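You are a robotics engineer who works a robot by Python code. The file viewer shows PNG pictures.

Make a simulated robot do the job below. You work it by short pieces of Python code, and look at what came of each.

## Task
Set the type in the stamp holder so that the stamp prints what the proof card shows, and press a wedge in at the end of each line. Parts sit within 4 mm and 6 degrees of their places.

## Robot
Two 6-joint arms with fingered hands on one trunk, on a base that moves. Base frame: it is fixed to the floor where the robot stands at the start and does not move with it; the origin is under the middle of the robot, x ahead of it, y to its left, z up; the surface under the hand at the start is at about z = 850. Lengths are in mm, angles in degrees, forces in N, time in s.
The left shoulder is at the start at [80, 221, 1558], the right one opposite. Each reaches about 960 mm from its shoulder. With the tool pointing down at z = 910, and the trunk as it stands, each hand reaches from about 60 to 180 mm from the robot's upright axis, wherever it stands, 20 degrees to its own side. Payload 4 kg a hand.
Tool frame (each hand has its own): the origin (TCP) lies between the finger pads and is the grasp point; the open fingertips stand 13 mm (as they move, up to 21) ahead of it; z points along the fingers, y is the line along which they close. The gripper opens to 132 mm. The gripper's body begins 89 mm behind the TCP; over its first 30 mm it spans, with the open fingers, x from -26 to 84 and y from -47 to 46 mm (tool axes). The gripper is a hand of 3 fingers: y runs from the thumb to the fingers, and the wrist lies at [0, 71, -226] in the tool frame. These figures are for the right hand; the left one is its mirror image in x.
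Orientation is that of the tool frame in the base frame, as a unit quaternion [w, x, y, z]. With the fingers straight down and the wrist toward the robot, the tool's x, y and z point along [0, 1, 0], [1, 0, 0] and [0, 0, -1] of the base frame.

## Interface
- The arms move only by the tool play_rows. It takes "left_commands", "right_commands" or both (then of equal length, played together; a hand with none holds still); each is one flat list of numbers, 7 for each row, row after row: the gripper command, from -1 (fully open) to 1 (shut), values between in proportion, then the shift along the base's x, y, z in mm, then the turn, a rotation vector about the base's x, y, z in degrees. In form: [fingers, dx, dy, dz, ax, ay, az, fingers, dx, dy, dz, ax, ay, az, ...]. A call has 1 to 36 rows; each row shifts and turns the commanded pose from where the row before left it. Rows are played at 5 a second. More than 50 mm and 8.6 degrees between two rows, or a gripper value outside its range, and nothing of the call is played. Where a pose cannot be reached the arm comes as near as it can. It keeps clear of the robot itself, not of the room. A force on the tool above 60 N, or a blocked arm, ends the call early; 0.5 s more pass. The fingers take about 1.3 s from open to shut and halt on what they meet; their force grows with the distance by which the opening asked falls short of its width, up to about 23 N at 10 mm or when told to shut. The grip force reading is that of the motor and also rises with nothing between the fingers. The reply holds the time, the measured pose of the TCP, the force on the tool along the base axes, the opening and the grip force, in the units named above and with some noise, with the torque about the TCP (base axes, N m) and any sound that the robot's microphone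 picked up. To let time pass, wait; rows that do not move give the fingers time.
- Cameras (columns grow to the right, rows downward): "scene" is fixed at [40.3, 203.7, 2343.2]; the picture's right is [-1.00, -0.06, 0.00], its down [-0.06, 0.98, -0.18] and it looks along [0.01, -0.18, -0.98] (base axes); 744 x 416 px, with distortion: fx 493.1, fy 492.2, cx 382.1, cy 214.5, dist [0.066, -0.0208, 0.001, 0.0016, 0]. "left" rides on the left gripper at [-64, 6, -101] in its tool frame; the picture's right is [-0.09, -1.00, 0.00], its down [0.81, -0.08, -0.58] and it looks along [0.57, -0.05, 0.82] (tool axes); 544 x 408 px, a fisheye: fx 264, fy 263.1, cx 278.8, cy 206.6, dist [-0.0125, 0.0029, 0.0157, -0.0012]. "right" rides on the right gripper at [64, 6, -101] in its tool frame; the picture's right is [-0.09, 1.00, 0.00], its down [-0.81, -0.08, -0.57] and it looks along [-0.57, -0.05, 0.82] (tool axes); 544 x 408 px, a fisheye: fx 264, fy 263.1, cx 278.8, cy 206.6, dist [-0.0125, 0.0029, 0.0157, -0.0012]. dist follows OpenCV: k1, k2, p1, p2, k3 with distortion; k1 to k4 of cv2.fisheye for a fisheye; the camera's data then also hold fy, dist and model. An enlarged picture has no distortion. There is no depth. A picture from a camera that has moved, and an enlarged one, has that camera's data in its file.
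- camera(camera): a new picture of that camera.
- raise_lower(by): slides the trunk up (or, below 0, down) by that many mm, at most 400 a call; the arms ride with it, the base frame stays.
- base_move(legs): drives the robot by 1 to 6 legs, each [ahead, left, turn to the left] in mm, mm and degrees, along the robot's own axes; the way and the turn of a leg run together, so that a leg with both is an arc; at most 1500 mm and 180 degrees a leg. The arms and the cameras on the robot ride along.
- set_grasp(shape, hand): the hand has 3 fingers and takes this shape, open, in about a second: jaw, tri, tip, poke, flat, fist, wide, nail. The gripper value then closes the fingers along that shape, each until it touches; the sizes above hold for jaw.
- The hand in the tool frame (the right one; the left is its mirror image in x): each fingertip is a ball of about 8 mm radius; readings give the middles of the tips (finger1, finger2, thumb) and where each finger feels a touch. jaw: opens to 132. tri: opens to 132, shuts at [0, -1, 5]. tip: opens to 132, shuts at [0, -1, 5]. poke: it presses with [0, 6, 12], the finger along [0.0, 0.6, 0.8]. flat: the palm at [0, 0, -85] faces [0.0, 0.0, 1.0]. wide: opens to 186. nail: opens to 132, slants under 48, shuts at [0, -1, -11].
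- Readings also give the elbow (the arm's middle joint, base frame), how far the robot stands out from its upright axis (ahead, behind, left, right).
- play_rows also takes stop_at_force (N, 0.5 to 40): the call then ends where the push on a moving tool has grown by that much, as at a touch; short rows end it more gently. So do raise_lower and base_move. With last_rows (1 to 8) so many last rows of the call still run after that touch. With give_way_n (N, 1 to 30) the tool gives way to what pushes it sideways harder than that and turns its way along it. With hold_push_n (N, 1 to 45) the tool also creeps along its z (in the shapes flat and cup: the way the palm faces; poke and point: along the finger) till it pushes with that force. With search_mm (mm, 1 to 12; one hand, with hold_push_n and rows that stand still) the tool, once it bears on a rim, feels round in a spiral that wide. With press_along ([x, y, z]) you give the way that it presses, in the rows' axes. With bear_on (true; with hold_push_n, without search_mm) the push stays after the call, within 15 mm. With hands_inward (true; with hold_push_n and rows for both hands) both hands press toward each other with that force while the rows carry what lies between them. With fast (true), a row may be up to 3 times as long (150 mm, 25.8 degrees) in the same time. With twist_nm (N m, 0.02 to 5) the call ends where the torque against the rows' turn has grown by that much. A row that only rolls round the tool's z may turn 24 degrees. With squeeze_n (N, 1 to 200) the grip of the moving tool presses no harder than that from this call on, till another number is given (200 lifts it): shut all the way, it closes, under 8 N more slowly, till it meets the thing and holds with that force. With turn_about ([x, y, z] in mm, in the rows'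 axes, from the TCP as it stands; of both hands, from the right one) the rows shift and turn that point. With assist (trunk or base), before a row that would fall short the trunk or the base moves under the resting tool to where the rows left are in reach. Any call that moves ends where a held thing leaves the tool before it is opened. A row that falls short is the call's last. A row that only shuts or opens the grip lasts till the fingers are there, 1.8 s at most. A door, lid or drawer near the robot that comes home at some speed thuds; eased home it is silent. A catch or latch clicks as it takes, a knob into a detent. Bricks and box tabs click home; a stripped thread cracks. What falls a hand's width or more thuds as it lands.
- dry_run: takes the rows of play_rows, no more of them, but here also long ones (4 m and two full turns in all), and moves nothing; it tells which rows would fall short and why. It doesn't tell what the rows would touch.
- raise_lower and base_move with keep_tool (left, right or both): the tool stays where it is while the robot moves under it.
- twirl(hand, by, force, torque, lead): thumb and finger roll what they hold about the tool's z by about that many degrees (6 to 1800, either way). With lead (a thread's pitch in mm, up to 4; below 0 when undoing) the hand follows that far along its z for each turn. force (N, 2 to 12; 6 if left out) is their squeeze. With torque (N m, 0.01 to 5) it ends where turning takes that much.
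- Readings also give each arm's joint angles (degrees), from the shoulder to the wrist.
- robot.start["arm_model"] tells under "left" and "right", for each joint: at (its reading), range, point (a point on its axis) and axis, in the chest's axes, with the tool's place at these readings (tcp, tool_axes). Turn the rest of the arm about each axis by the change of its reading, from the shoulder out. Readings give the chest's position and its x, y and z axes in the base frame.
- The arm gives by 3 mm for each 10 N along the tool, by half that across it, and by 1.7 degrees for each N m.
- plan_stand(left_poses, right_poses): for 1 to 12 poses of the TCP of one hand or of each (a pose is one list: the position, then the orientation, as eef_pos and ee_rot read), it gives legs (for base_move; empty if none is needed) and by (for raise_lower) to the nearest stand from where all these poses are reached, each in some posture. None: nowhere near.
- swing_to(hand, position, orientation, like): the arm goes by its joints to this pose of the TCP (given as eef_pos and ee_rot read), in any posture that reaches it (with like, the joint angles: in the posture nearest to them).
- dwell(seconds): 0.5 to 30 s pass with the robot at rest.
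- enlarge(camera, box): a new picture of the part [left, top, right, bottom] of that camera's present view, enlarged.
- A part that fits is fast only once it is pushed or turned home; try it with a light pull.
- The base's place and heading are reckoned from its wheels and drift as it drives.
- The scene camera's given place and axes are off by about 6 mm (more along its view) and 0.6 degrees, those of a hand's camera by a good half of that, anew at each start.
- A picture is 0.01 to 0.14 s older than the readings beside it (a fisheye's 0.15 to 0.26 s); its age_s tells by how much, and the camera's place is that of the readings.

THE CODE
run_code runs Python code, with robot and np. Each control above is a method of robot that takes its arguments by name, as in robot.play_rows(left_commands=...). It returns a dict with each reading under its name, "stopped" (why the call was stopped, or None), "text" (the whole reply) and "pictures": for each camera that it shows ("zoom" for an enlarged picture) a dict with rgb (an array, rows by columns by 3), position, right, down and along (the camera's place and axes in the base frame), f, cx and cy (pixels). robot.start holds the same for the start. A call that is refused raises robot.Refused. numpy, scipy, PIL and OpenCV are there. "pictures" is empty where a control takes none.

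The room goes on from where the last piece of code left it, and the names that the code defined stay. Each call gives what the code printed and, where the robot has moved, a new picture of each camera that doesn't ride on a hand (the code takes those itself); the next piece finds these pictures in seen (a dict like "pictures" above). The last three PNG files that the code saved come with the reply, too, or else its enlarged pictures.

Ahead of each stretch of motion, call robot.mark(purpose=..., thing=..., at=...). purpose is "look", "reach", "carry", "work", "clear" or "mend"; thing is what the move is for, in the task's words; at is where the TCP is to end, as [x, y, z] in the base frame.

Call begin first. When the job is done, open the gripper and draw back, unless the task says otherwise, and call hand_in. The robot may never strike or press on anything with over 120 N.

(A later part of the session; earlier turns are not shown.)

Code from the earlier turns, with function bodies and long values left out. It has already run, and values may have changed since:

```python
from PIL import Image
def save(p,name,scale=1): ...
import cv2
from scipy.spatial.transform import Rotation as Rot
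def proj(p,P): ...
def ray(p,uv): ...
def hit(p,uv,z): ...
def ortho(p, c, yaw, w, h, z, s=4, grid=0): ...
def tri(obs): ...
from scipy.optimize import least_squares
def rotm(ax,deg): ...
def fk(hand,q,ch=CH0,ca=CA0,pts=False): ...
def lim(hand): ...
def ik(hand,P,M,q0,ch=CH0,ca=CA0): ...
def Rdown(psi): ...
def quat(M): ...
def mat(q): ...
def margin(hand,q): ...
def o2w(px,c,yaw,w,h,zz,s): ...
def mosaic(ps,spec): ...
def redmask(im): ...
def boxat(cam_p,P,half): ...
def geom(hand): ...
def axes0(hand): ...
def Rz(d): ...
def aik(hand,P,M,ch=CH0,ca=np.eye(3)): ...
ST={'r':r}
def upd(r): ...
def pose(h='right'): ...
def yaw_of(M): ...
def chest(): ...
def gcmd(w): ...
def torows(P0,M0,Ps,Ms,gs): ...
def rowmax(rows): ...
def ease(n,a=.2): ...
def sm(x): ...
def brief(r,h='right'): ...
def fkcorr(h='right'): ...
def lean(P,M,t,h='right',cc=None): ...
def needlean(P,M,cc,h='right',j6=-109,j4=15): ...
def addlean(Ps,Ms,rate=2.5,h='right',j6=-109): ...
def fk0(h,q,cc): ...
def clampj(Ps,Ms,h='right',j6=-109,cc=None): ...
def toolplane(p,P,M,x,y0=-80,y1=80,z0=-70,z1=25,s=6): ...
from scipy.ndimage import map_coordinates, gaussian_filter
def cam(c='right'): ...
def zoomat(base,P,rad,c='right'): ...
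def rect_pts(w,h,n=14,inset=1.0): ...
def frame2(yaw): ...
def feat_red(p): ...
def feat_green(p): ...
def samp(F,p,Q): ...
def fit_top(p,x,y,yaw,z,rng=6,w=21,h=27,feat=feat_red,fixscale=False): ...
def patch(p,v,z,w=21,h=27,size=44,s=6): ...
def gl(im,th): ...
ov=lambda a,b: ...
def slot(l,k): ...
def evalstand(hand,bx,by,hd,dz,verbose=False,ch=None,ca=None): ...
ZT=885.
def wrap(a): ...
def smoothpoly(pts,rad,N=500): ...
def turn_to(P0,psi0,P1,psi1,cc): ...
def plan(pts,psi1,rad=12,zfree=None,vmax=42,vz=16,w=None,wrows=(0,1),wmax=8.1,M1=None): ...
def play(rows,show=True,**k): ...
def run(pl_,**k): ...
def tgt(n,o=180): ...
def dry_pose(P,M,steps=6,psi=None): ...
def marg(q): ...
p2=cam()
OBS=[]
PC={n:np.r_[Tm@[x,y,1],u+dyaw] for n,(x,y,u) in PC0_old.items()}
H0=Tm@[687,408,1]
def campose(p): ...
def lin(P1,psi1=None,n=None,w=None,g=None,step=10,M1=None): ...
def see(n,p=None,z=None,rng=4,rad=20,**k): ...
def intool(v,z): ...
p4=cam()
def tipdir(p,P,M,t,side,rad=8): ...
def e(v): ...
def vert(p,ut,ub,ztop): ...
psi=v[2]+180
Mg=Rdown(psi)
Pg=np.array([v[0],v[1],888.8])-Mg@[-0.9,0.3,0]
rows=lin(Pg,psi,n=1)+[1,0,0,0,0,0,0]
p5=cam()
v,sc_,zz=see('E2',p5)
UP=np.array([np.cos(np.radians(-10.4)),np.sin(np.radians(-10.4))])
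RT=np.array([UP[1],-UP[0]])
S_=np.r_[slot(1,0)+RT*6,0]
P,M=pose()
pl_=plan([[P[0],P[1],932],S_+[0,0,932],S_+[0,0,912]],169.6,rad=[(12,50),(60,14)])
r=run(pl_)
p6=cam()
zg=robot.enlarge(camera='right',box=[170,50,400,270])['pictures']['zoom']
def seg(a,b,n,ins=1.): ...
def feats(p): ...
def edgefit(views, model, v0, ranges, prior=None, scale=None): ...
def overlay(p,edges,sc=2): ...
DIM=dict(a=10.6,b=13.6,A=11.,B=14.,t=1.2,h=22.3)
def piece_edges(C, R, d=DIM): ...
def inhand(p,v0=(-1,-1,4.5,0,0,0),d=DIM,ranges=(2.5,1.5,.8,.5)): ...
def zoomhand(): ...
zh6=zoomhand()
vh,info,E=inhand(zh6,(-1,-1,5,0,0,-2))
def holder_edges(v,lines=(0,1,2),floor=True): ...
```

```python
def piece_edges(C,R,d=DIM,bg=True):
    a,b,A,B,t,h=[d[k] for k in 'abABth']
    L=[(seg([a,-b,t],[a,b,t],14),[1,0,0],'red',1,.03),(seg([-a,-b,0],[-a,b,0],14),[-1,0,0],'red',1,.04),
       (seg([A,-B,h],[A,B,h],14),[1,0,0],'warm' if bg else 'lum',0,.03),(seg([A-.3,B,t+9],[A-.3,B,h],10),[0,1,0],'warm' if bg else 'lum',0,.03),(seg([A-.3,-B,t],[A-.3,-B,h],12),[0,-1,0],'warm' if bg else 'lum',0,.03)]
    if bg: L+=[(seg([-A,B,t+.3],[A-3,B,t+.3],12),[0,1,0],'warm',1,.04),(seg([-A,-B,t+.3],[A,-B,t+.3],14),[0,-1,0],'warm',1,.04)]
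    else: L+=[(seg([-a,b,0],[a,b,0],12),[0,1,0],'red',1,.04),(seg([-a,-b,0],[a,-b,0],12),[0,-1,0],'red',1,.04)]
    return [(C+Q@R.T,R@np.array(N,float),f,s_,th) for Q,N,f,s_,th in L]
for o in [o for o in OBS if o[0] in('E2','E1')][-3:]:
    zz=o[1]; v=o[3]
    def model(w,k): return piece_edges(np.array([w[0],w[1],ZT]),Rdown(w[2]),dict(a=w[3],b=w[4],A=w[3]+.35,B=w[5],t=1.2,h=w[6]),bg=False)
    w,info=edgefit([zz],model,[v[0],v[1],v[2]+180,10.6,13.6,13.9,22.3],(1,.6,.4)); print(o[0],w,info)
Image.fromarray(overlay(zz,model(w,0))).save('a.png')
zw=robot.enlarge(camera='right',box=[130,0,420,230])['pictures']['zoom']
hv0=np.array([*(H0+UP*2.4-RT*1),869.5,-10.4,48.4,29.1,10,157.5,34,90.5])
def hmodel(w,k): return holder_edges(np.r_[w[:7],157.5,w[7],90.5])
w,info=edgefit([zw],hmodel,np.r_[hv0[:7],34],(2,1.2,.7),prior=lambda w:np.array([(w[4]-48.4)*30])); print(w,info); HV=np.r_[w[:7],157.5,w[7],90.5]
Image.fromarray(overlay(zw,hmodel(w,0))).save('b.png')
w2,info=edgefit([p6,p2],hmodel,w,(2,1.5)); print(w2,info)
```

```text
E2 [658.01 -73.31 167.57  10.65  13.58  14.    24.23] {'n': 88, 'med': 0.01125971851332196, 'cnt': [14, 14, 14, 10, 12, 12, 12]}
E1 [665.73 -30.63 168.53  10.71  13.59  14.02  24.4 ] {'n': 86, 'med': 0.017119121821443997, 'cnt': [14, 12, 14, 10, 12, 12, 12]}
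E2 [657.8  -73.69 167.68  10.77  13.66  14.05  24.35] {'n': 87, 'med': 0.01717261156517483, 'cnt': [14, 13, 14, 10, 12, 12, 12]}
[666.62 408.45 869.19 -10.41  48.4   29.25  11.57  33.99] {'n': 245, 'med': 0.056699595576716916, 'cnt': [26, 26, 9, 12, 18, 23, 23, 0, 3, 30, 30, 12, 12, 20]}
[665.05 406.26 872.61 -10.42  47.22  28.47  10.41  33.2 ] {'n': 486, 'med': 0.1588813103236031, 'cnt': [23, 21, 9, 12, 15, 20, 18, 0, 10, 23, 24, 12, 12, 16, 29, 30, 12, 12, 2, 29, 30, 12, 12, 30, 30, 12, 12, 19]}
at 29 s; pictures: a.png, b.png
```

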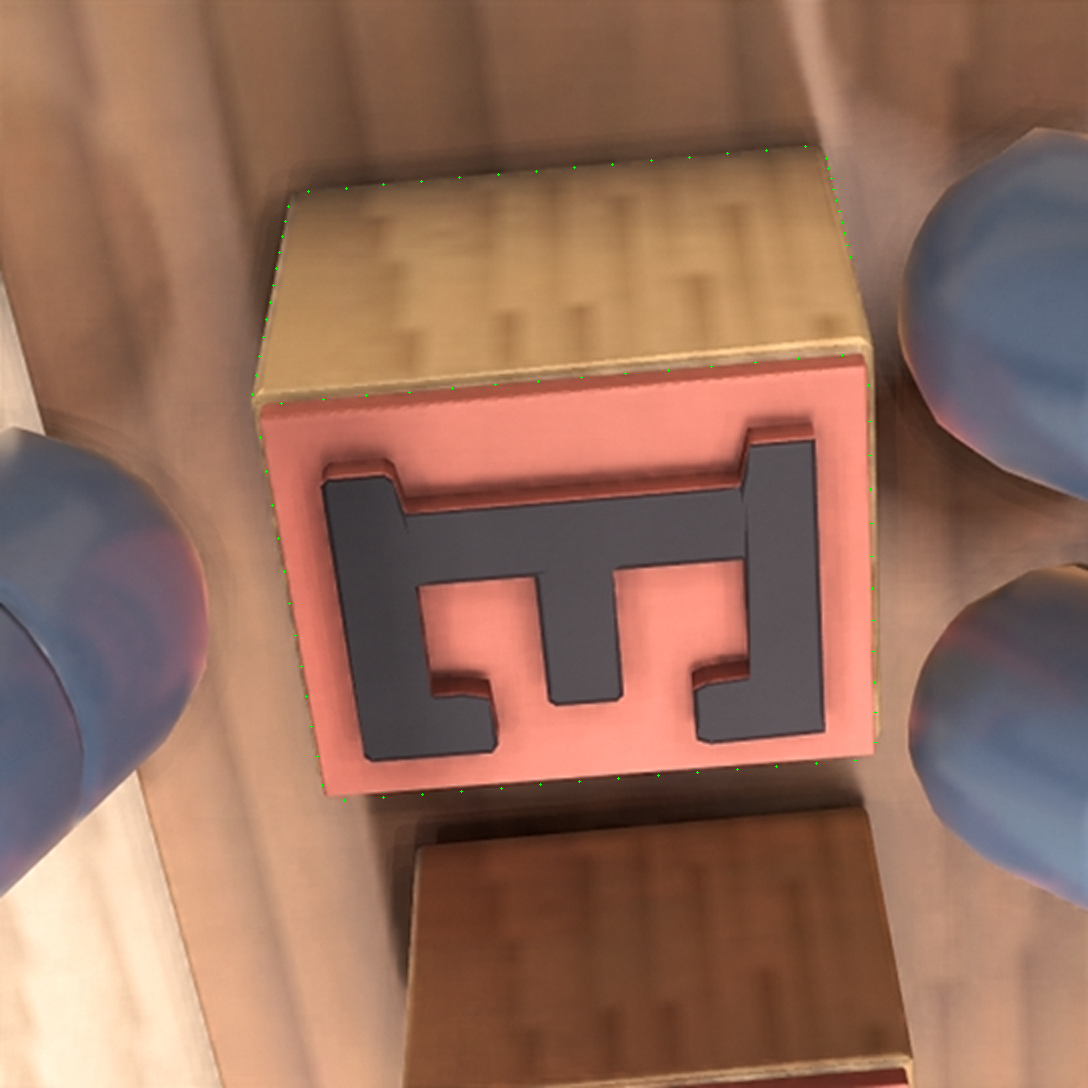

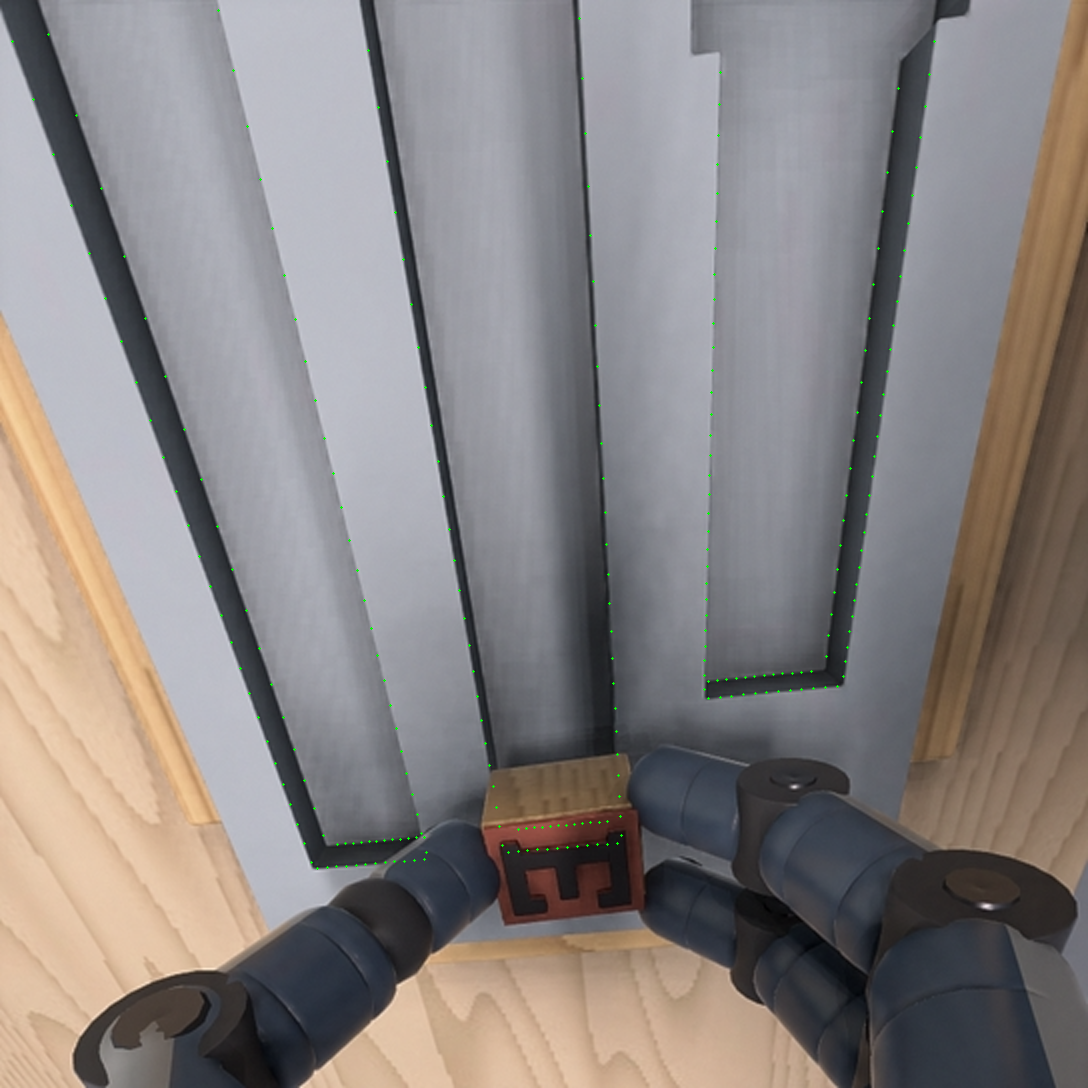

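```python
def feats(p):
    f=gaussian_filter(p['rgb'].astype(float),(.7,.7,0)); m=200.
    return {'red':(f[...,0]-f[...,1])/m,'warm':(f[...,0]-f[...,2])/m,'lum':f.mean(2)/100,'green':(f[...,1]-f[...,0])/m}
DD=[]
for o in [o for o in OBS if o[0] in('E2','E1')][-3:]:
    zz=o[1]; v=o[3]
    def model(w,k): return piece_edges(np.array([w[0],w[1],ZT]),Rdown(w[2]),dict(a=w[3],b=w[4],A=w[3]+.4,B=w[5],t=1.2,h=w[6]),bg=False)
    w,info=edgefit([zz],model,[v[0],v[1],v[2]+180,10.6,13.6,13.9,22.3],(1,.6,.4)); print(o[0],w,info['med']); DD.append(w[3:])
a,b,B,h=np.mean(DD,0); DIM=dict(a=a,b=b,A=a+.4,B=B,t=1.2,h=h); print(DIM)
def inhand(p,v0=(-1,-1,4.5,0,0,-2),d=None,ranges=(2.5,1.5,.8,.5),zprior=None):
    P,M=campose(p); d=d or DIM
    def model(v,k): return piece_edges(P+M@v[:3],M@Rot.from_rotvec(np.radians(v[3:])).as_matrix(),d)
    v,info=edgefit([p],model,v0,ranges,prior=None if zprior is None else (lambda v:np.full(6,(v[2]-zprior)*.06))); return v,info,model(v,0)
vh,info,E=inhand(zh6,(-1,-1,5,0,0,-2)); print(vh,info); Image.fromarray(overlay(zh6,E)).save('a.png')
vh2,info,E=inhand(zh6,(-1,-1,5,0,0,-2),zprior=5.2); print(vh2,info)
w,info=edgefit([zw],hmodel,np.r_[hv0[:7],34],(2,1.2,.7),prior=lambda w:np.full(20,(w[4]-48.5)*2)); print(w,info); HV=np.r_[w[:7],157.5,w[7],90.5]
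def inholder(p,vh,hv,l):
    P,M=campose(p); R=M@Rot.from_rotvec(np.radians(vh[3:])).as_matrix(); C=P+M@vh[:3]; Bt=C+R@[0,0,DIM['h']]
    B=np.vstack([frame2(hv[3]),[0,0,1]]); O=np.array([hv[0],hv[1],hv[2]])-B[1]*hv[4]*l+B[0]*(hv[8] if l==2 else 0)
    return B@(C-O),B@(Bt-O),wrap(yaw_of(R)-hv[3]),B@R[:,2]
print(inholder(zh6,vh,HV,1)); print(inholder(zh6,vh2,HV,1))
```

```text
E2 [657.99 -73.4  167.6   10.56  13.54  13.99  24.05] 0.01185294616482822
E1 [665.8  -30.26 168.68  10.11  13.57  14.16  25.82] 0.017364711924231856
E2 [657.75 -73.81 167.67  10.63  13.6   14.03  24.21] 0.01267902156038768
{'a': np.float64(10.433265190866662), 'b': np.float64(13.571053733568341), 'A': np.float64(10.833265190866662), 'B': np.float64(14.058980610820463), 't': 1.2, 'h': np.float64(24.695883071309137)}
[-1.17  0.07  2.15  0.87 -0.36 -2.26] {'n': 85, 'med': 0.04550593065772548, 'cnt': [14, 14, 14, 9, 12, 12, 10]}
[-1.21  0.06  2.23  0.86 -0.34 -2.25] {'n': 91, 'med': 0.04517377974333472, 'cnt': [14, 14, 14, 9, 12, 12, 10]}
[666.8  408.68 869.01 -10.41  48.5   29.42  12.07  34.1 ] {'n': 263, 'med': 0.04700616051599649, 'cnt': [26, 26, 9, 12, 18, 23, 23, 0, 2, 30, 30, 12, 12, 20]}
(array([18.39, -2.52, 39.92]), array([18.27, -2.23, 15.22]), np.float64(-177.8217616999661), array([-0.  ,  0.01, -1.  ]))
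(array([18.35, -2.51, 39.84]), array([18.24, -2.23, 15.15]), np.float64(-177.8285215696494), array([-0.  ,  0.01, -1.  ]))
at 29 s; pictures: a.png
```

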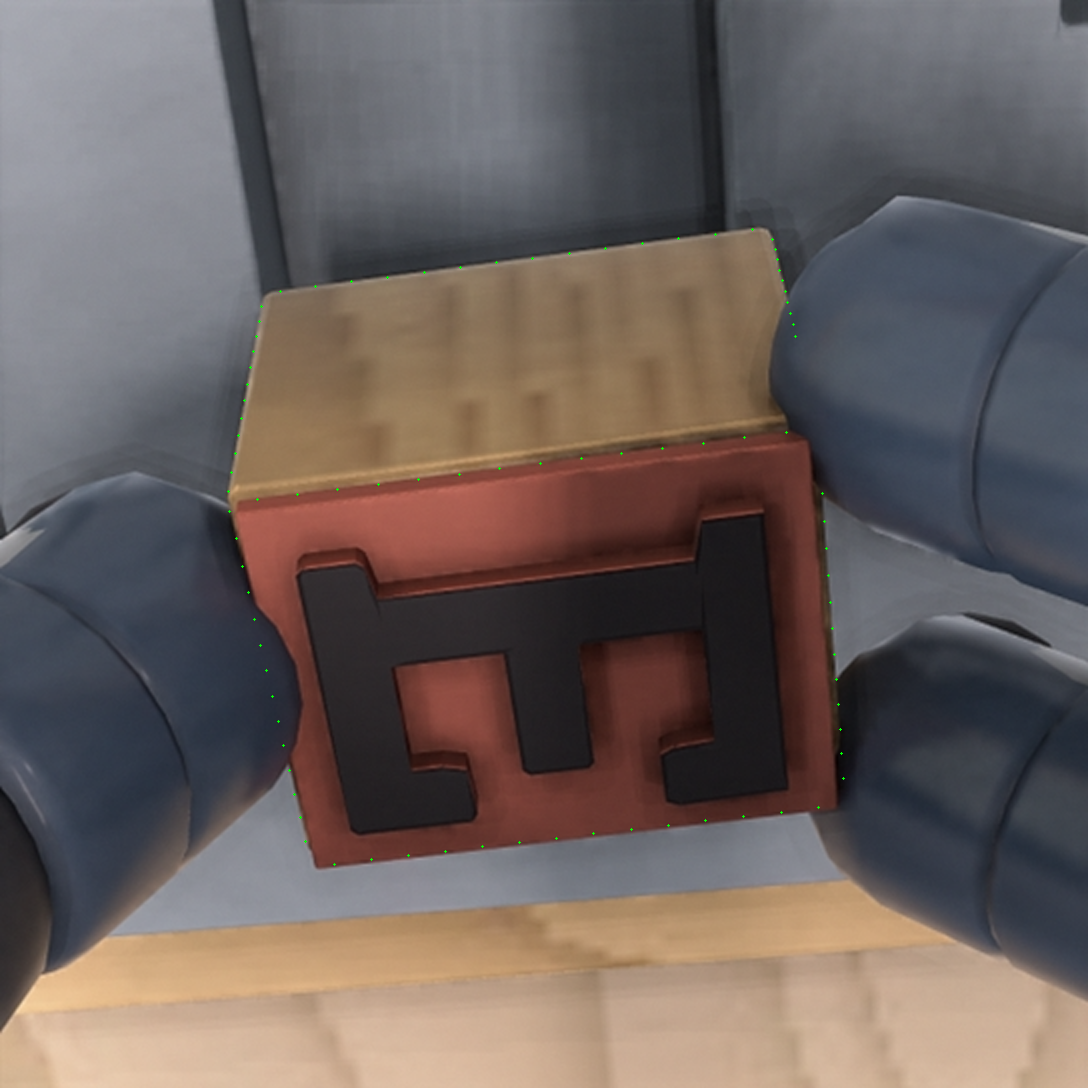

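```python
DIM=dict(a=10.6,b=13.57,A=11.,B=14.02,t=1.2,h=24.1)
def fitholder(p,hv,lines=(0,1,2),ranges=(2,1.2,.7)):
    def model(w,k): return holder_edges(np.r_[w,hv[4:]],lines)
    w,info=edgefit([p],model,hv[:4],ranges,prior=lambda w:np.array([(w[0]-hv[0])*.05,(w[1]-hv[1])*.05,(w[2]-hv[2])*.05])); return np.r_[w,hv[4:]],info
def zoomwide(): return robot.enlarge(camera='right',box=[130,0,420,230])['pictures']['zoom']
def measure(l,v0,show=True):
    zh=zoomhand(); zw=zoomwide(); vh,i1,E=inhand(zh,v0); hv,i2=fitholder(zw,HV)
    top,bot,dy,ax=inholder(zh,vh,hv,l); dy=(dy+90)%180-90
    print('in hand',vh,round(i1['med'],3),'holder',hv[:4],round(i2['med'],3),i2['n'],'| bottom',bot,'top',top,'yaw',round(dy,2))
    if show: Image.fromarray(np.hstack([overlay(zh,E,1),overlay(zw,holder_edges(hv),1)])).save('a.png')
    return dict(vh=vh,hv=hv,top=top,bot=bot,dy=dy,zh=zh,zw=zw)
def hmove(m,du,dv,dz,dyaw=0):
    B=frame2(m['hv'][3]); return np.r_[du*B[0]+dv*B[1]+[0,0,dz],0,0,dyaw]
m=measure(1,(-1,0,3.5,0,0,-2),False)
d=hmove(m,13.5-m['bot'][0],-m['bot'][1],3-m['bot'][2],-m['dy']); Pb=pose()[0]; print(d)
rows=[]
for f in (.35,.45,.2): rows+=[1]+list(d*f)
r=play(rows); print('moved',pose()[0]-Pb); m=measure(1,m['vh'])
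```

```text
in hand [-1.36  0.06  2.34  0.81  0.25 -2.28] 0.02 holder [666.78 408.72 869.   -10.4 ] 0.047 246 | bottom [18.36 -2.24 15.65] top [18.22 -2.5  39.74] yaw 2.19
[  3.08   4.38 -12.65   0.     0.    -2.19]
t 30.5 stop None pos [617.2, 404.4, 899.5] yaw 167.7 zax [-0.005, -0.004, -1.0] F [-1.0, 0.8, -0.4] w 24.3 gf 7.9 q [-47.3, 34.8, 0.0, 36.4, -41.8, -73.5, -80.2] tips [[12.7, 18.8, 4.6], [-11.6, 19.9, 4.7], [0.3, -21.4, 3.2]]
moved [  4.    5.7 -12.7]
in hand [-1.4  -0.22  2.2   0.04  1.11 -2.45] 0.019 holder [667.23 409.09 870.88 -10.34] 0.042 234 | bottom [13.79  0.18  0.85] top [13.23  0.29 24.95] yaw 0.51
at 30 s; pictures: scene, a.png
```

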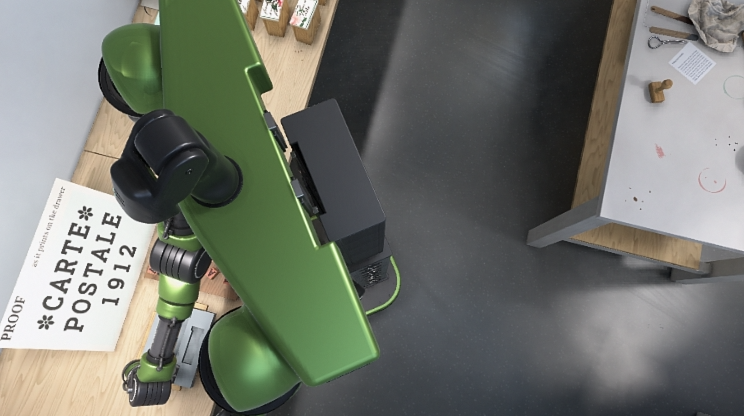

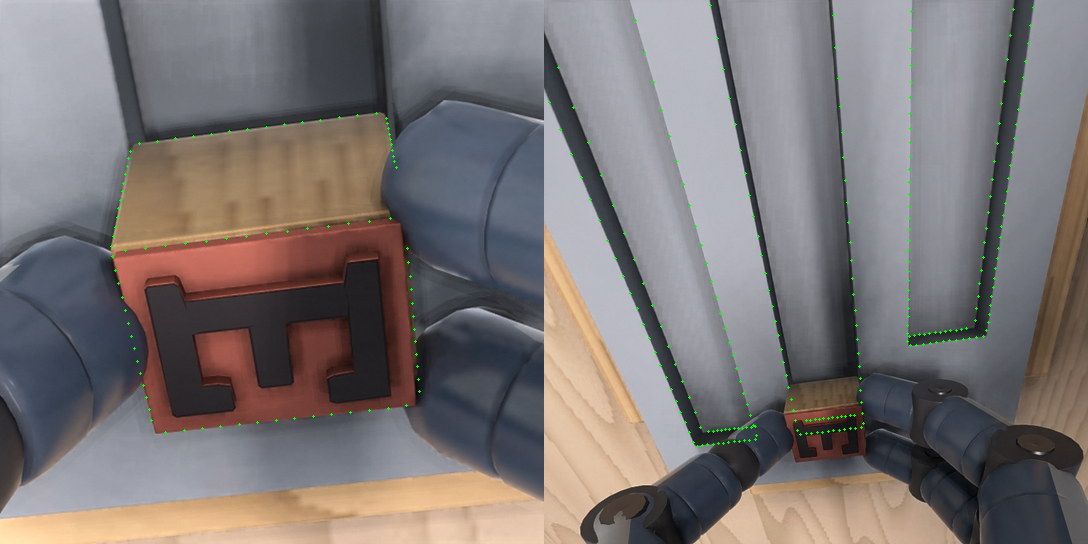

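```python
def touches(r): return [l for l in r['text'].split('\n') if 'right_touch' in l or 'sound' in l or 'heard' in l]
d=hmove(m,-0.3,-m['bot'][1],0,-m['dy']); Pb=pose()[0]
rows=[1]+list(d+[0,0,-1.5,0,0,0])+[1,0,0,-4,0,0,0]+[1,0,0,-4,0,0,0]+[1,0,0,-1.5,0,0,0]
r=play(rows,stop_at_force=3); print('moved',pose()[0]-Pb,touches(r)); m=measure(1,m['vh'])
```

```text
t 31.7 stop None pos [617.9, 405.3, 889.9] yaw 167.2 zax [-0.006, -0.002, -1.0] F [-1.1, -0.5, 1.0] w 24.4 gf 8.2 q [-47.3, 37.5, 0.0, 29.6, -42.5, -70.9, -77.1] tips [[12.7, 18.8, 4.6], [-11.6, 19.9, 4.7], [0.3, -21.4, 3.2]]
moved [ 0.7  0.9 -9.6] ['right_touch: [[11.0, 13.0, 4.8], [-10.6, 13.1, 4.2], [-0.3, -13.4, 3.9]]']
in hand [-1.42 -0.08  2.19 -0.09  1.18 -2.55] 0.025 holder [668.24 410.13 870.77 -10.44] 0.055 216 | bottom [12.96  0.18 -8.38] top [12.36  0.34 15.71] yaw 0.13
at 32 s; pictures: scene, a.png
```

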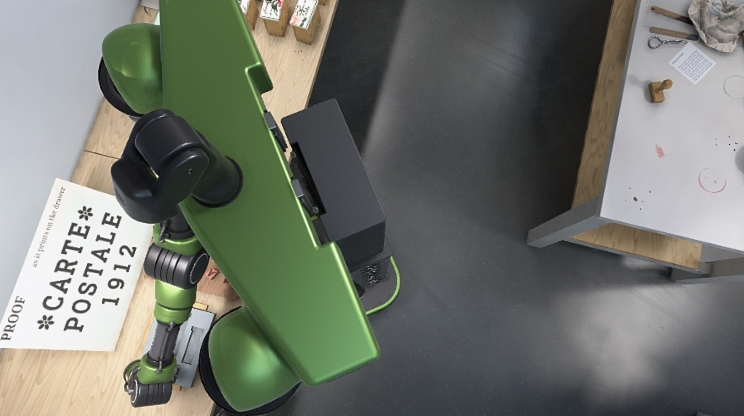

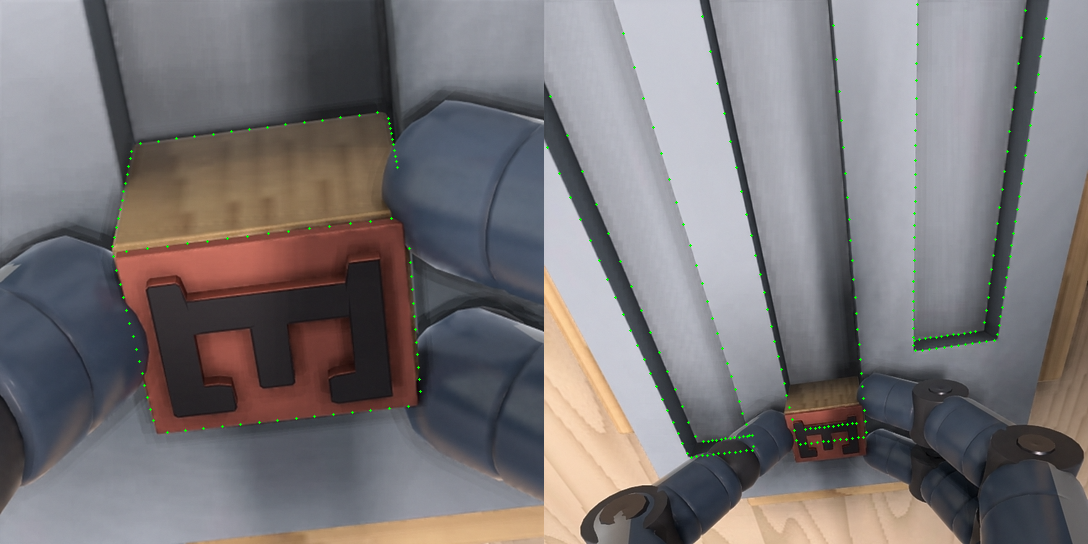

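```python
d=hmove(m,-1.9,0,0); Pb=pose()[0]
rows=[1]+list(d*.6+[0,0,-1.5,0,0,0])+[1]+list(d*.4+[0,0,-1.5,0,0,0])
r=play(rows,stop_at_force=4); print('moved',pose()[0]-Pb,touches(r)); m=measure(1,m['vh'])
```

```text
t 32.8 stop stopped in row 2 (right hand): the force on the tool changed by as much as was asked; the commanded pose now lies on the row's line, as far along as the tool got pos [617.9, 407.1, 888.6] yaw 167.2 zax [-0.005, -0.004, -1.0] F [-1.6, -0.3, 1.1] w 24.7 gf 7.8 q [-47.3, 38.3, 0.0, 28.1, -42.7, -70.4, -76.6] tips [[12.7, 18.8, 4.6], [-11.6, 19.9, 4.7], [0.3, -21.4, 3.2]]
moved [ 0.   1.8 -1.3] ['right_touch: [[11.2, 12.7, 5.4], [-11.3, 14.5, 5.3], [-0.5, -14.6, 4.9]]']
in hand [-1.26 -0.17  2.16 -0.28  1.65 -2.54] 0.027 holder [668.06 409.71 871.94 -10.51] 0.047 217 | bottom [11.96  0.11 -9.37] top [11.14  0.36 14.72] yaw 0.21
at 33 s; pictures: scene, a.png
```

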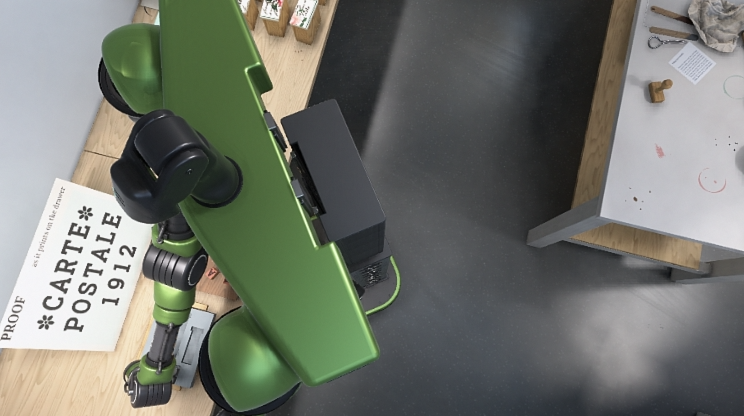

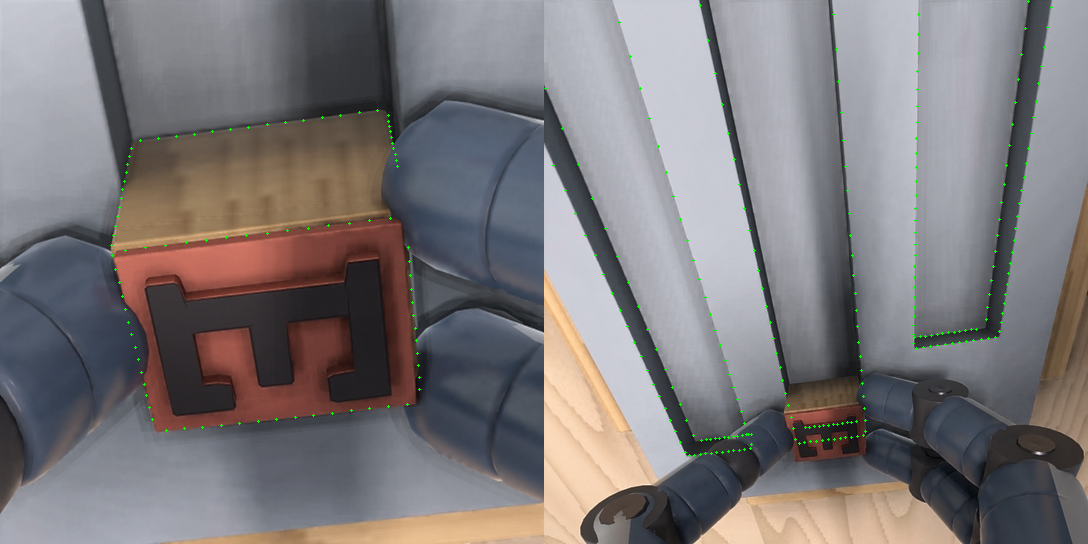

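```python
import time
def mark(pu,th,at): robot.mark(purpose=pu,thing=th,at=[float(round(x,1)) for x in at])
def seated(l,u0,p=None,hv=None,flip=180):
    # upright piece in the slot: where its red face lies in the line
    zh=p or zoomhand(); hv=HV if hv is None else hv; B=frame2(hv[3]); O=np.array(hv[:3])-B[1]*hv[4]*l+B[0]*(hv[8] if l==2 else 0)
    def model(w,k): return piece_edges(O+w[0]*B[0]+w[1]*B[1]+[0,0,w[2]],Rdown(hv[3]+flip+w[3]))
    w,info=edgefit([zh],model,[u0,0,13,0],(2,1.2,.6)); return w,info,model(w,0)
mark('clear','type E',pose()[0]+[0,0,30])
r=play([gcmd(34),0,0,0,0,0,0]); time.sleep(.3)
hv,_=fitholder(zoomwide(),HV); zh=zoomhand(); w,info,E=seated(1,11.3,zh,hv); print('seated',w,info,hv[:4]); Image.fromarray(overlay(zh,E,1)).save('a.png')
TRUE=np.array([-.3,-2.3,0])
def hover(n,o,w=35,zt=925,zh_=906,name=None):
    T_,psi=tgt(n,o); T_=T_+TRUE; psi-=2.4; P,M=pose(); mark('reach',name or 'type '+n[0],T_+[0,0,889])
    pl_=plan([[P[0],P[1],zt],T_+[0,0,zt],T_+[0,0,zh_]],psi,rad=[(14,50),(50,12)],w=w,wrows=(.2,.7),zfree=905)
    return pl_
pl_=hover('L',180); print(pl_['n'],pl_['dpsi'],pl_['e'].round(0)); print(np.c_[pl_['Ps'],pl_['qs']].round(0)[::2]); print(robot.dry_run(right_commands=pl_['rows'])['text'])
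```

```text
t 34.0 stop None pos [617.5, 406.6, 888.7] yaw 167.2 zax [-0.005, -0.004, -1.0] F [-0.6, -1.1, 1.5] w 32.6 gf 0.1 q [-47.3, 37.9, 0.0, 28.9, -42.7, -70.6, -76.8] tips [[11.2, 23.6, 4.4], [-11.5, 25.2, 5.1], [-1.1, -25.5, 4.0]]
seated [11.71 -0.35 14.37  0.18] {'n': 90, 'med': 0.020341155997798205, 'cnt': [14, 14, 14, 10, 12, 12, 14]} [668.27 408.94 871.16 -10.6 ]
30 -180.05672128190747 [ 0.  0.  0.  0.  0.  0.  0.  3.  6.  8. 11. 13. 14. 16. 17. 18. 18. 18. 18. 18. 17. 16. 15. 13. 11.  9.  7.  4.  1.  0.]
[[ 618.  407.  894.  -47.   37.   32.  -42.  -72.  -78.]
 [ 614.  401.  919.  -47.   33.   43.  -41.  -80.  -81.]
 [ 604.  382.  924.  -48.   31.   47.  -38.  -90.  -71.]
 [ 593.  363.  925.  -47.   30.   50.  -35.  -99.  -61.]
 [ 588.  365.  925.  -47.   28.   53.  -30. -102.  -51.]
 [ 583.  364.  925.  -46.   26.   56.  -24. -104.  -39.]
 [ 578.  359.  925.  -45.   23.   61.  -17. -106.  -26.]
 [ 572.  350.  925.  -44.   20.   66.   -8. -108.  -13.]
 [ 564.  335.  925.  -42.   16.   71.    2. -109.    2.]
 [ 554.  316.  925.  -41.   12.   77.   11. -109.   18.]
 [ 542.  292.  925.  -39.    7.   83.   20. -108.   32.]
 [ 528.  263.  925.  -37.    2.   88.   28. -106.   46.]
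 [ 512.  230.  925.  -35.   -3.   94.   33. -104.   58.]
 [ 494.  193.  923.  -34.   -8.   99.   37. -102.   69.]
 [ 476.  158.  911.  -33.  -13.  102.   39.  -99.   76.]]
every row is in reach
right fingertips at the last pose, as now bent (base frame): [[501.0, 160.0, 900.0], [496.0, 136.0, 900.0], [449.0, 159.0, 901.0]]
at 34 s; pictures: scene, a.png
```

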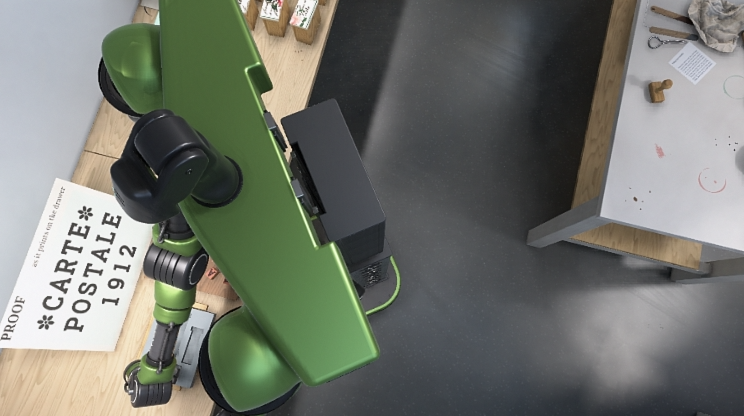

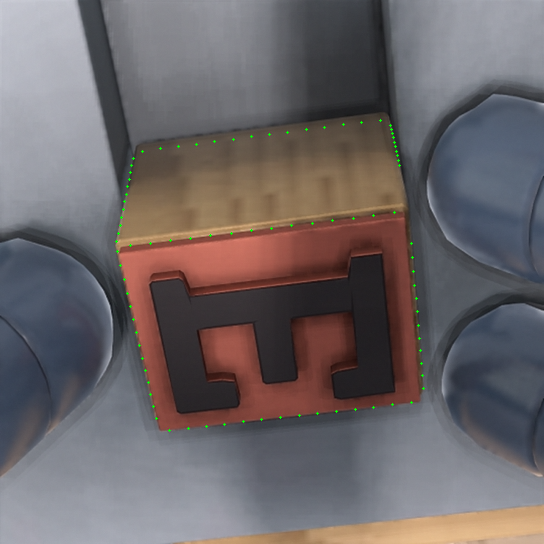

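```python
B=frame2(hv[3]); O=np.array(hv[:3])-B[1]*hv[4]
def model(w,k): return piece_edges(O+w[0]*B[0]+w[1]*B[1]+[0,0,w[2]],Rdown(hv[3]+180+w[3]),dict(DIM,h=w[4]))
w,info=edgefit([zh],model,[11.7,-.3,14.3,0,25.3],(1.2,.6)); print(w,info); DIM['h']=float(w[4])
SEAT={(1,0):w[:4]}
r=run(pl_); time.sleep(.3); p=cam(); v,sc_,zz=see('L',p,rng=6); print(v,sc_,PC['L'],intool(v,ZT)); save(p,'a.png',1.5); Image.fromarray(patch(zz,v,ZT)).save('b.png')
```

```text
[11.59 -0.34 14.21  0.17 24.46] {'n': 90, 'med': 0.011643100670813564, 'cnt': [14, 14, 14, 10, 12, 12, 14]}
t 41.2 stop None pos [474.1, 153.8, 906.0] yaw -13.2 zax [-0.003, -0.005, -1.0] F [-0.4, 0.3, -0.8] w 33.7 gf 0.1 q [-33.5, -12.6, 0.0, 100.2, 38.6, -99.1, 76.0] tips [[11.7, 25.0, 5.9], [-11.5, 25.2, 5.9], [-1.1, -25.5, 4.0]]
[477.39 152.14 168.29   1.01] 35.226968527566925 [474.85 156.75 169.59] (array([-0.74,  3.63, 21.  ]), np.float64(-178.47365910561285))
at 41 s; pictures: scene, a.png, b.png
```

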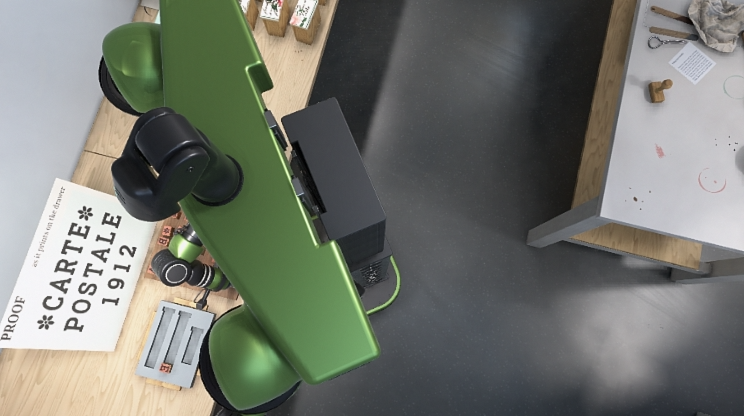

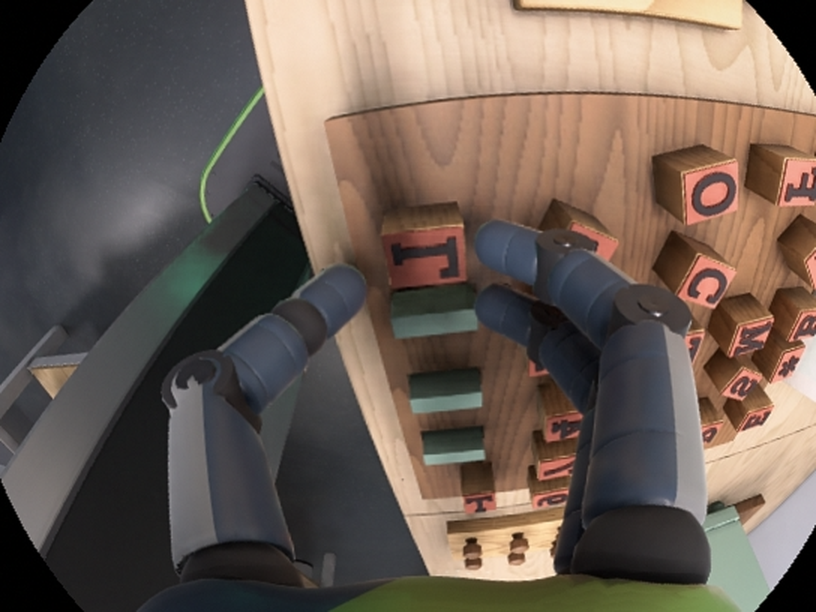

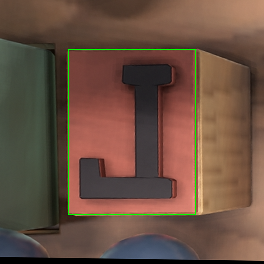

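```python
GR=np.array([-1.3,0.0,3.3])   # where the red face's middle is to lie in the (camera-borne) tool frame
def locate(n,rng=6):
    time.sleep(.25); p=cam(); v,sc_,zz=see(n,p,rng=rng); P,M=campose(zz)
    X=np.array([v[0],v[1],ZT]); k=v[3]/1.007; Xs=zz['position']+(X-zz['position'])/k; X=(X+Xs)/2
    return dict(X=X,v=v,sc=sc_,P=P,M=M,t=M.T@(X-P),zz=zz,dz=Xs[2]-ZT)
def descend(L,o,gr=GR,w=None,dyaw=-2.4):
    psi=L['v'][2]+o+dyaw; Mg=Rdown(psi); Pg=L['X']-Mg@gr; d=Pg-L['P']; rv=np.degrees(Rot.from_matrix(Mg@L['M'].T).as_rotvec())
    g=ST['g'] if w is None else gcmd(w); rows=[]
    for fx,fz in ((.6,.15),(.4,.25),(0,.3),(0,.3)): rows+=[g,d[0]*fx,d[1]*fx,d[2]*fz,*(rv*fx)]
    print('descend',d,rv); return play(rows,stop_at_force=4,show=False)
def pinch(sq=7):
    r=play([1,0,0,0,0,0,0],squeeze_n=sq); print(touches(r)); return r
L=locate('L'); print(L['t'],L['sc'],L['dz'])
r=descend(L,180); print(r['stopped'],touches(r)); L2=locate('L',3); print('before closing',L2['t'],L2['dz'],wrap(L2['v'][2]-yaw_of(L2['M'])))
if r['stopped'] is None and abs(L2['t'][0]-GR[0])<1.5 and abs(L2['t'][2]-GR[2])<1.6:
    r=pinch(); L3=locate('L',3); print('held',L3['t'],L3['dz'],wrap(L3['v'][2]-yaw_of(L3['M'])))
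save(zoomhand(),'a.png')
```

```text
[ 0.86  2.07 19.79] 35.18847067230151 0.6629338737036505
descend [  2.43   1.52 -16.5 ] [ 0.3  -0.29 -1.08]
None []
before closing [-1.46 -0.45  3.84] -2.3230616581029153 -177.51726918414732
t 43.5 stop None pos [477.7, 156.4, 887.8] yaw -14.1 zax [0.006, -0.001, -1.0] F [0.6, -0.2, -0.2] w 23.4 gf 7.2 q [-33.1, -12.0, 0.0, 96.7, 38.3, -95.8, 74.2] tips [[12.1, 19.0, 5.1], [-11.6, 18.9, 6.3], [0.4, -22.1, 4.2]]
['right_touch: [[7.8, 13.6, 4.6], [-10.9, 13.2, 4.8], [0.2, -14.6, 4.2]]']
held [-3.32 -1.03  2.25] 0.547593789253142 179.1276601548493
at 44 s; pictures: scene, a.png
```

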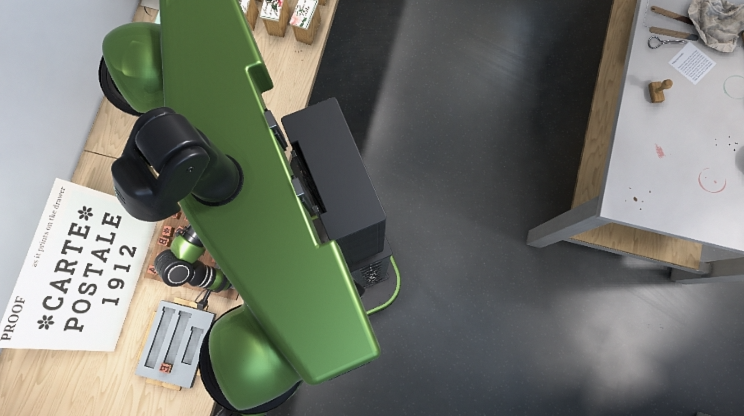

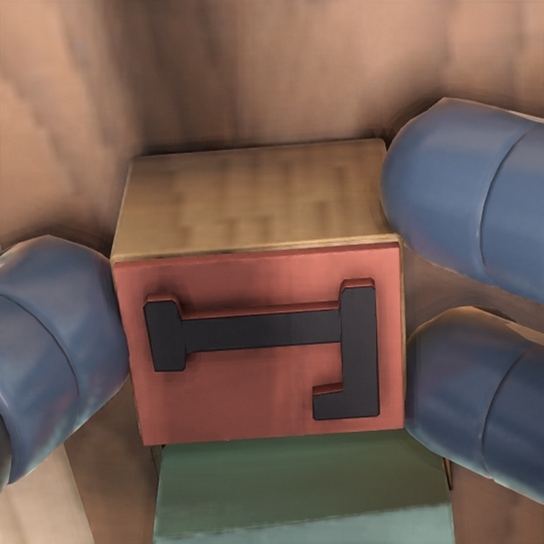

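```python
GR=np.array([-0.9,0.0,3.0])
HV=np.r_[667.8,409.2,870.8,-10.5,HV[4:]]
def holderpt(l,u,v,z,hv=None):
    hv=HV if hv is None else hv; B=frame2(hv[3]); return np.array(hv[:3])+B[0]*(u+(hv[8] if l==2 else 0))+B[1]*(v-hv[4]*l)+[0,0,z]
def carry(Lh,l,u,o,name,zt=932,zb=4.5,hv=None,side=14):
    # Lh: held piece as located; o: hand yaw minus the letter's up direction
    dy=wrap(Lh['v'][2]+o-yaw_of(Lh['M'])); psi=HV[3]+o-dy; Mg=Rdown(psi)
    Pg=holderpt(l,u,0,zb+DIM['h'],hv)-Mg@Lh['t']; P,M=pose(); mark('carry',name,Pg-[0,0,zb+10])
    B=frame2(HV[3]); V=Pg+B[0]*side; V[2]=zt
    return plan([[P[0],P[1],zt],V,Pg],psi,rad=[(13,50),(50,14)],zfree=916)
pl_=carry(L3,1,11.6+22+6,180,'type L'); print(pl_['n'],pl_['dpsi'],pl_['e'].round(0)); print(np.c_[pl_['Ps'],pl_['qs']].round(0)[[0,1,2,3,4,-4,-3,-2,-1]])
r=run(pl_); print(touches(r)); time.sleep(.3); m=measure(1,(*L3['t'],0,0,0))
```

```text
32 184.50192515697773 [ 0.  0.  2.  5.  8. 10. 12. 14. 16. 17. 19. 19. 20. 20. 20. 20. 19. 18. 17. 15. 13. 11.  9.  6.  4.  0.  0.  0.  0.  0.  0.  0.]
[[ 478.  156.  893.  -33.  -12.   98.   38.  -97.   75.]
 [ 478.  156.  906.  -33.  -12.  100.   39.  -98.   76.]
 [ 481.  163.  920.  -33.  -13.  103.   39.  -98.   78.]
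 [ 491.  181.  928.  -33.  -10.  102.   38. -100.   74.]
 [ 500.  198.  930.  -34.   -8.  100.   37. -102.   69.]
 [ 606.  360.  927.  -47.   23.   60.  -40.  -86.  -84.]
 [ 610.  368.  919.  -47.   24.   58.  -41.  -81.  -88.]
 [ 611.  374.  907.  -47.   26.   53.  -41.  -77.  -87.]
 [ 611.  376.  902.  -47.   26.   51.  -41.  -76.  -87.]]
t 50.8 stop None pos [611.5, 374.9, 900.4] yaw 170.5 zax [0.006, 0.002, -1.0] F [0.0, -1.1, -0.1] w 23.3 gf 6.9 q [-47.3, 25.6, 0.0, 52.3, -41.4, -76.7, -86.6] tips [[12.1, 19.0, 5.1], [-11.6, 18.9, 6.3], [0.4, -22.1, 4.2]]
['right_touch: [[7.9, 14.0, 4.7], [-11.3, 13.1, 5.2], [-0.5, -14.1, 4.3]]']
in hand [-3.78 -0.06  2.03  1.42  0.39  2.33] 0.039 holder [667.78 410.01 870.56 -10.59] 0.059 213 | bottom [41.51 -1.02  3.78] top [41.37 -1.74 28.23] yaw -1.26
at 51 s; pictures: scene, a.png
```

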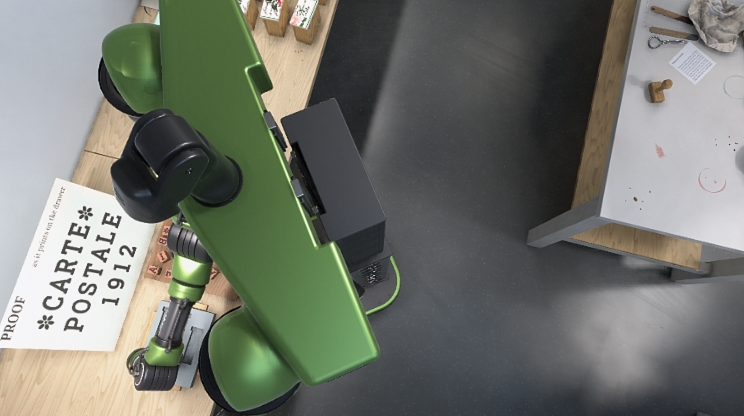

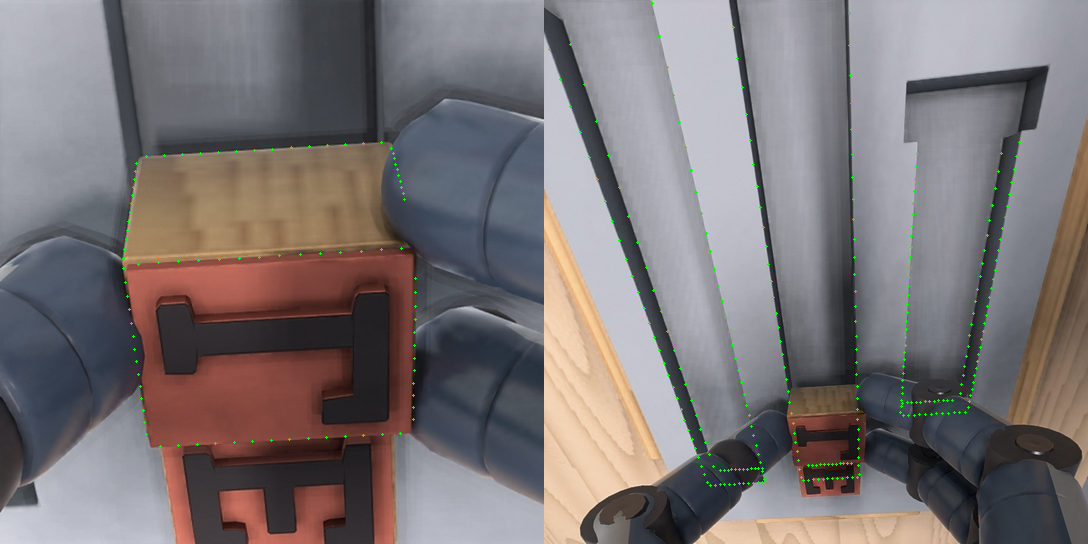

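```python
HD=dict(pitch=48.5,wd=29.3,dep=11.8,L=157.7,u3=34.1,L3=90.6,tw=12.,tl=37.1,ul=-26.8,ur=184.4)
def holder_edges(v,lines=(0,1,2),d=None):
    d=d or HD; B=frame2(v[3]); O=np.array(v[:3]); T=lambda Q:O+Q[:,:2]@B+Q[:,2:]*[0,0,1]; out=[]; wd=d['wd']; dep=d['dep']
    for l in lines:
        c=-d['pitch']*l; u0=d['u3'] if l==2 else 0; u1=u0+(d['L3'] if l==2 else d['L']); u2=u1+d['tw']
        for sg in (1,-1):
            out.append((T(seg([u0,c+sg*wd/2,0],[u1,c+sg*wd/2,0],30,2)),B[1]*sg,'lum',-1,.025))
            out.append((T(seg([u1,c+sg*d['tl']/2,0],[u2,c+sg*d['tl']/2,0],5,1.5)),B[1]*sg,'lum',-1,.04))
        out.append((T(seg([u0,c-wd/2,0],[u0,c+wd/2,0],12)),-B[0],'lum',-1,.2))
        out.append((T(seg([u2,c-d['tl']/2,0],[u2,c+d['tl']/2,0],14)),B[0],'lum',-1,.05))
    out.append((T(seg([d['ul'],30,0],[d['ul'],-126,0],40)),-B[0],'warm',-1,.08))
    return out
zw_first=zw; zw_now=m['zw']
def model(w,k): return holder_edges(w[4*k:4*k+4],d=dict(HD,wd=w[8],u3=w[9],L3=w[10],tl=w[11],ul=w[12]))
w,info=edgefit([zw_first,zw_now],model,[666.8,408.7,869,-10.4,667.8,410,870.5,-10.6,29.3,34.1,90.6,37.1,-26.8],(2.5,1.5,.8)); print(w,info)
HD.update(wd=w[8],u3=w[9],L3=w[10],tl=w[11],ul=w[12]); HV[5]=w[8]; HV[8]=w[9]
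Image.fromarray(np.hstack([overlay(zw_first,model(w,0),1),overlay(zw_now,model(w,1),1)])).save('b.png')
def fitholder(p,hv,lines=(0,1,2),ranges=(2.5,1.3,.7)):
    w,info=edgefit([p],lambda w,k:holder_edges(w,lines),hv[:4],ranges,prior=lambda w:np.array([(w[0]-hv[0])*.05,(w[1]-hv[1])*.05,(w[2]-hv[2])*.05])); return np.r_[w,hv[4:]],info
m=measure(1,m['vh'])
```

```text
[666.77 408.65 869.02 -10.39 667.62 409.55 870.58 -10.55  29.42  34.02  90.94  37.51 -27.18] {'n': 417, 'med': 0.03518900808991896, 'cnt': [26, 0, 26, 0, 9, 0, 23, 0, 23, 0, 0, 0, 30, 2, 30, 0, 12, 0, 16, 25, 0, 25, 0, 3, 0, 25, 0, 28, 0, 5, 0, 25, 5, 29, 5, 0, 14, 31]}
in hand [-3.81 -0.07  2.07  1.39  0.38  2.32] 0.036 holder [667.62 409.53 870.55 -10.55] 0.04 222 | bottom [40.94 -0.98  3.74] top [40.81 -1.69 28.19] yaw -1.29
at 51 s; pictures: b.png, a.png
```

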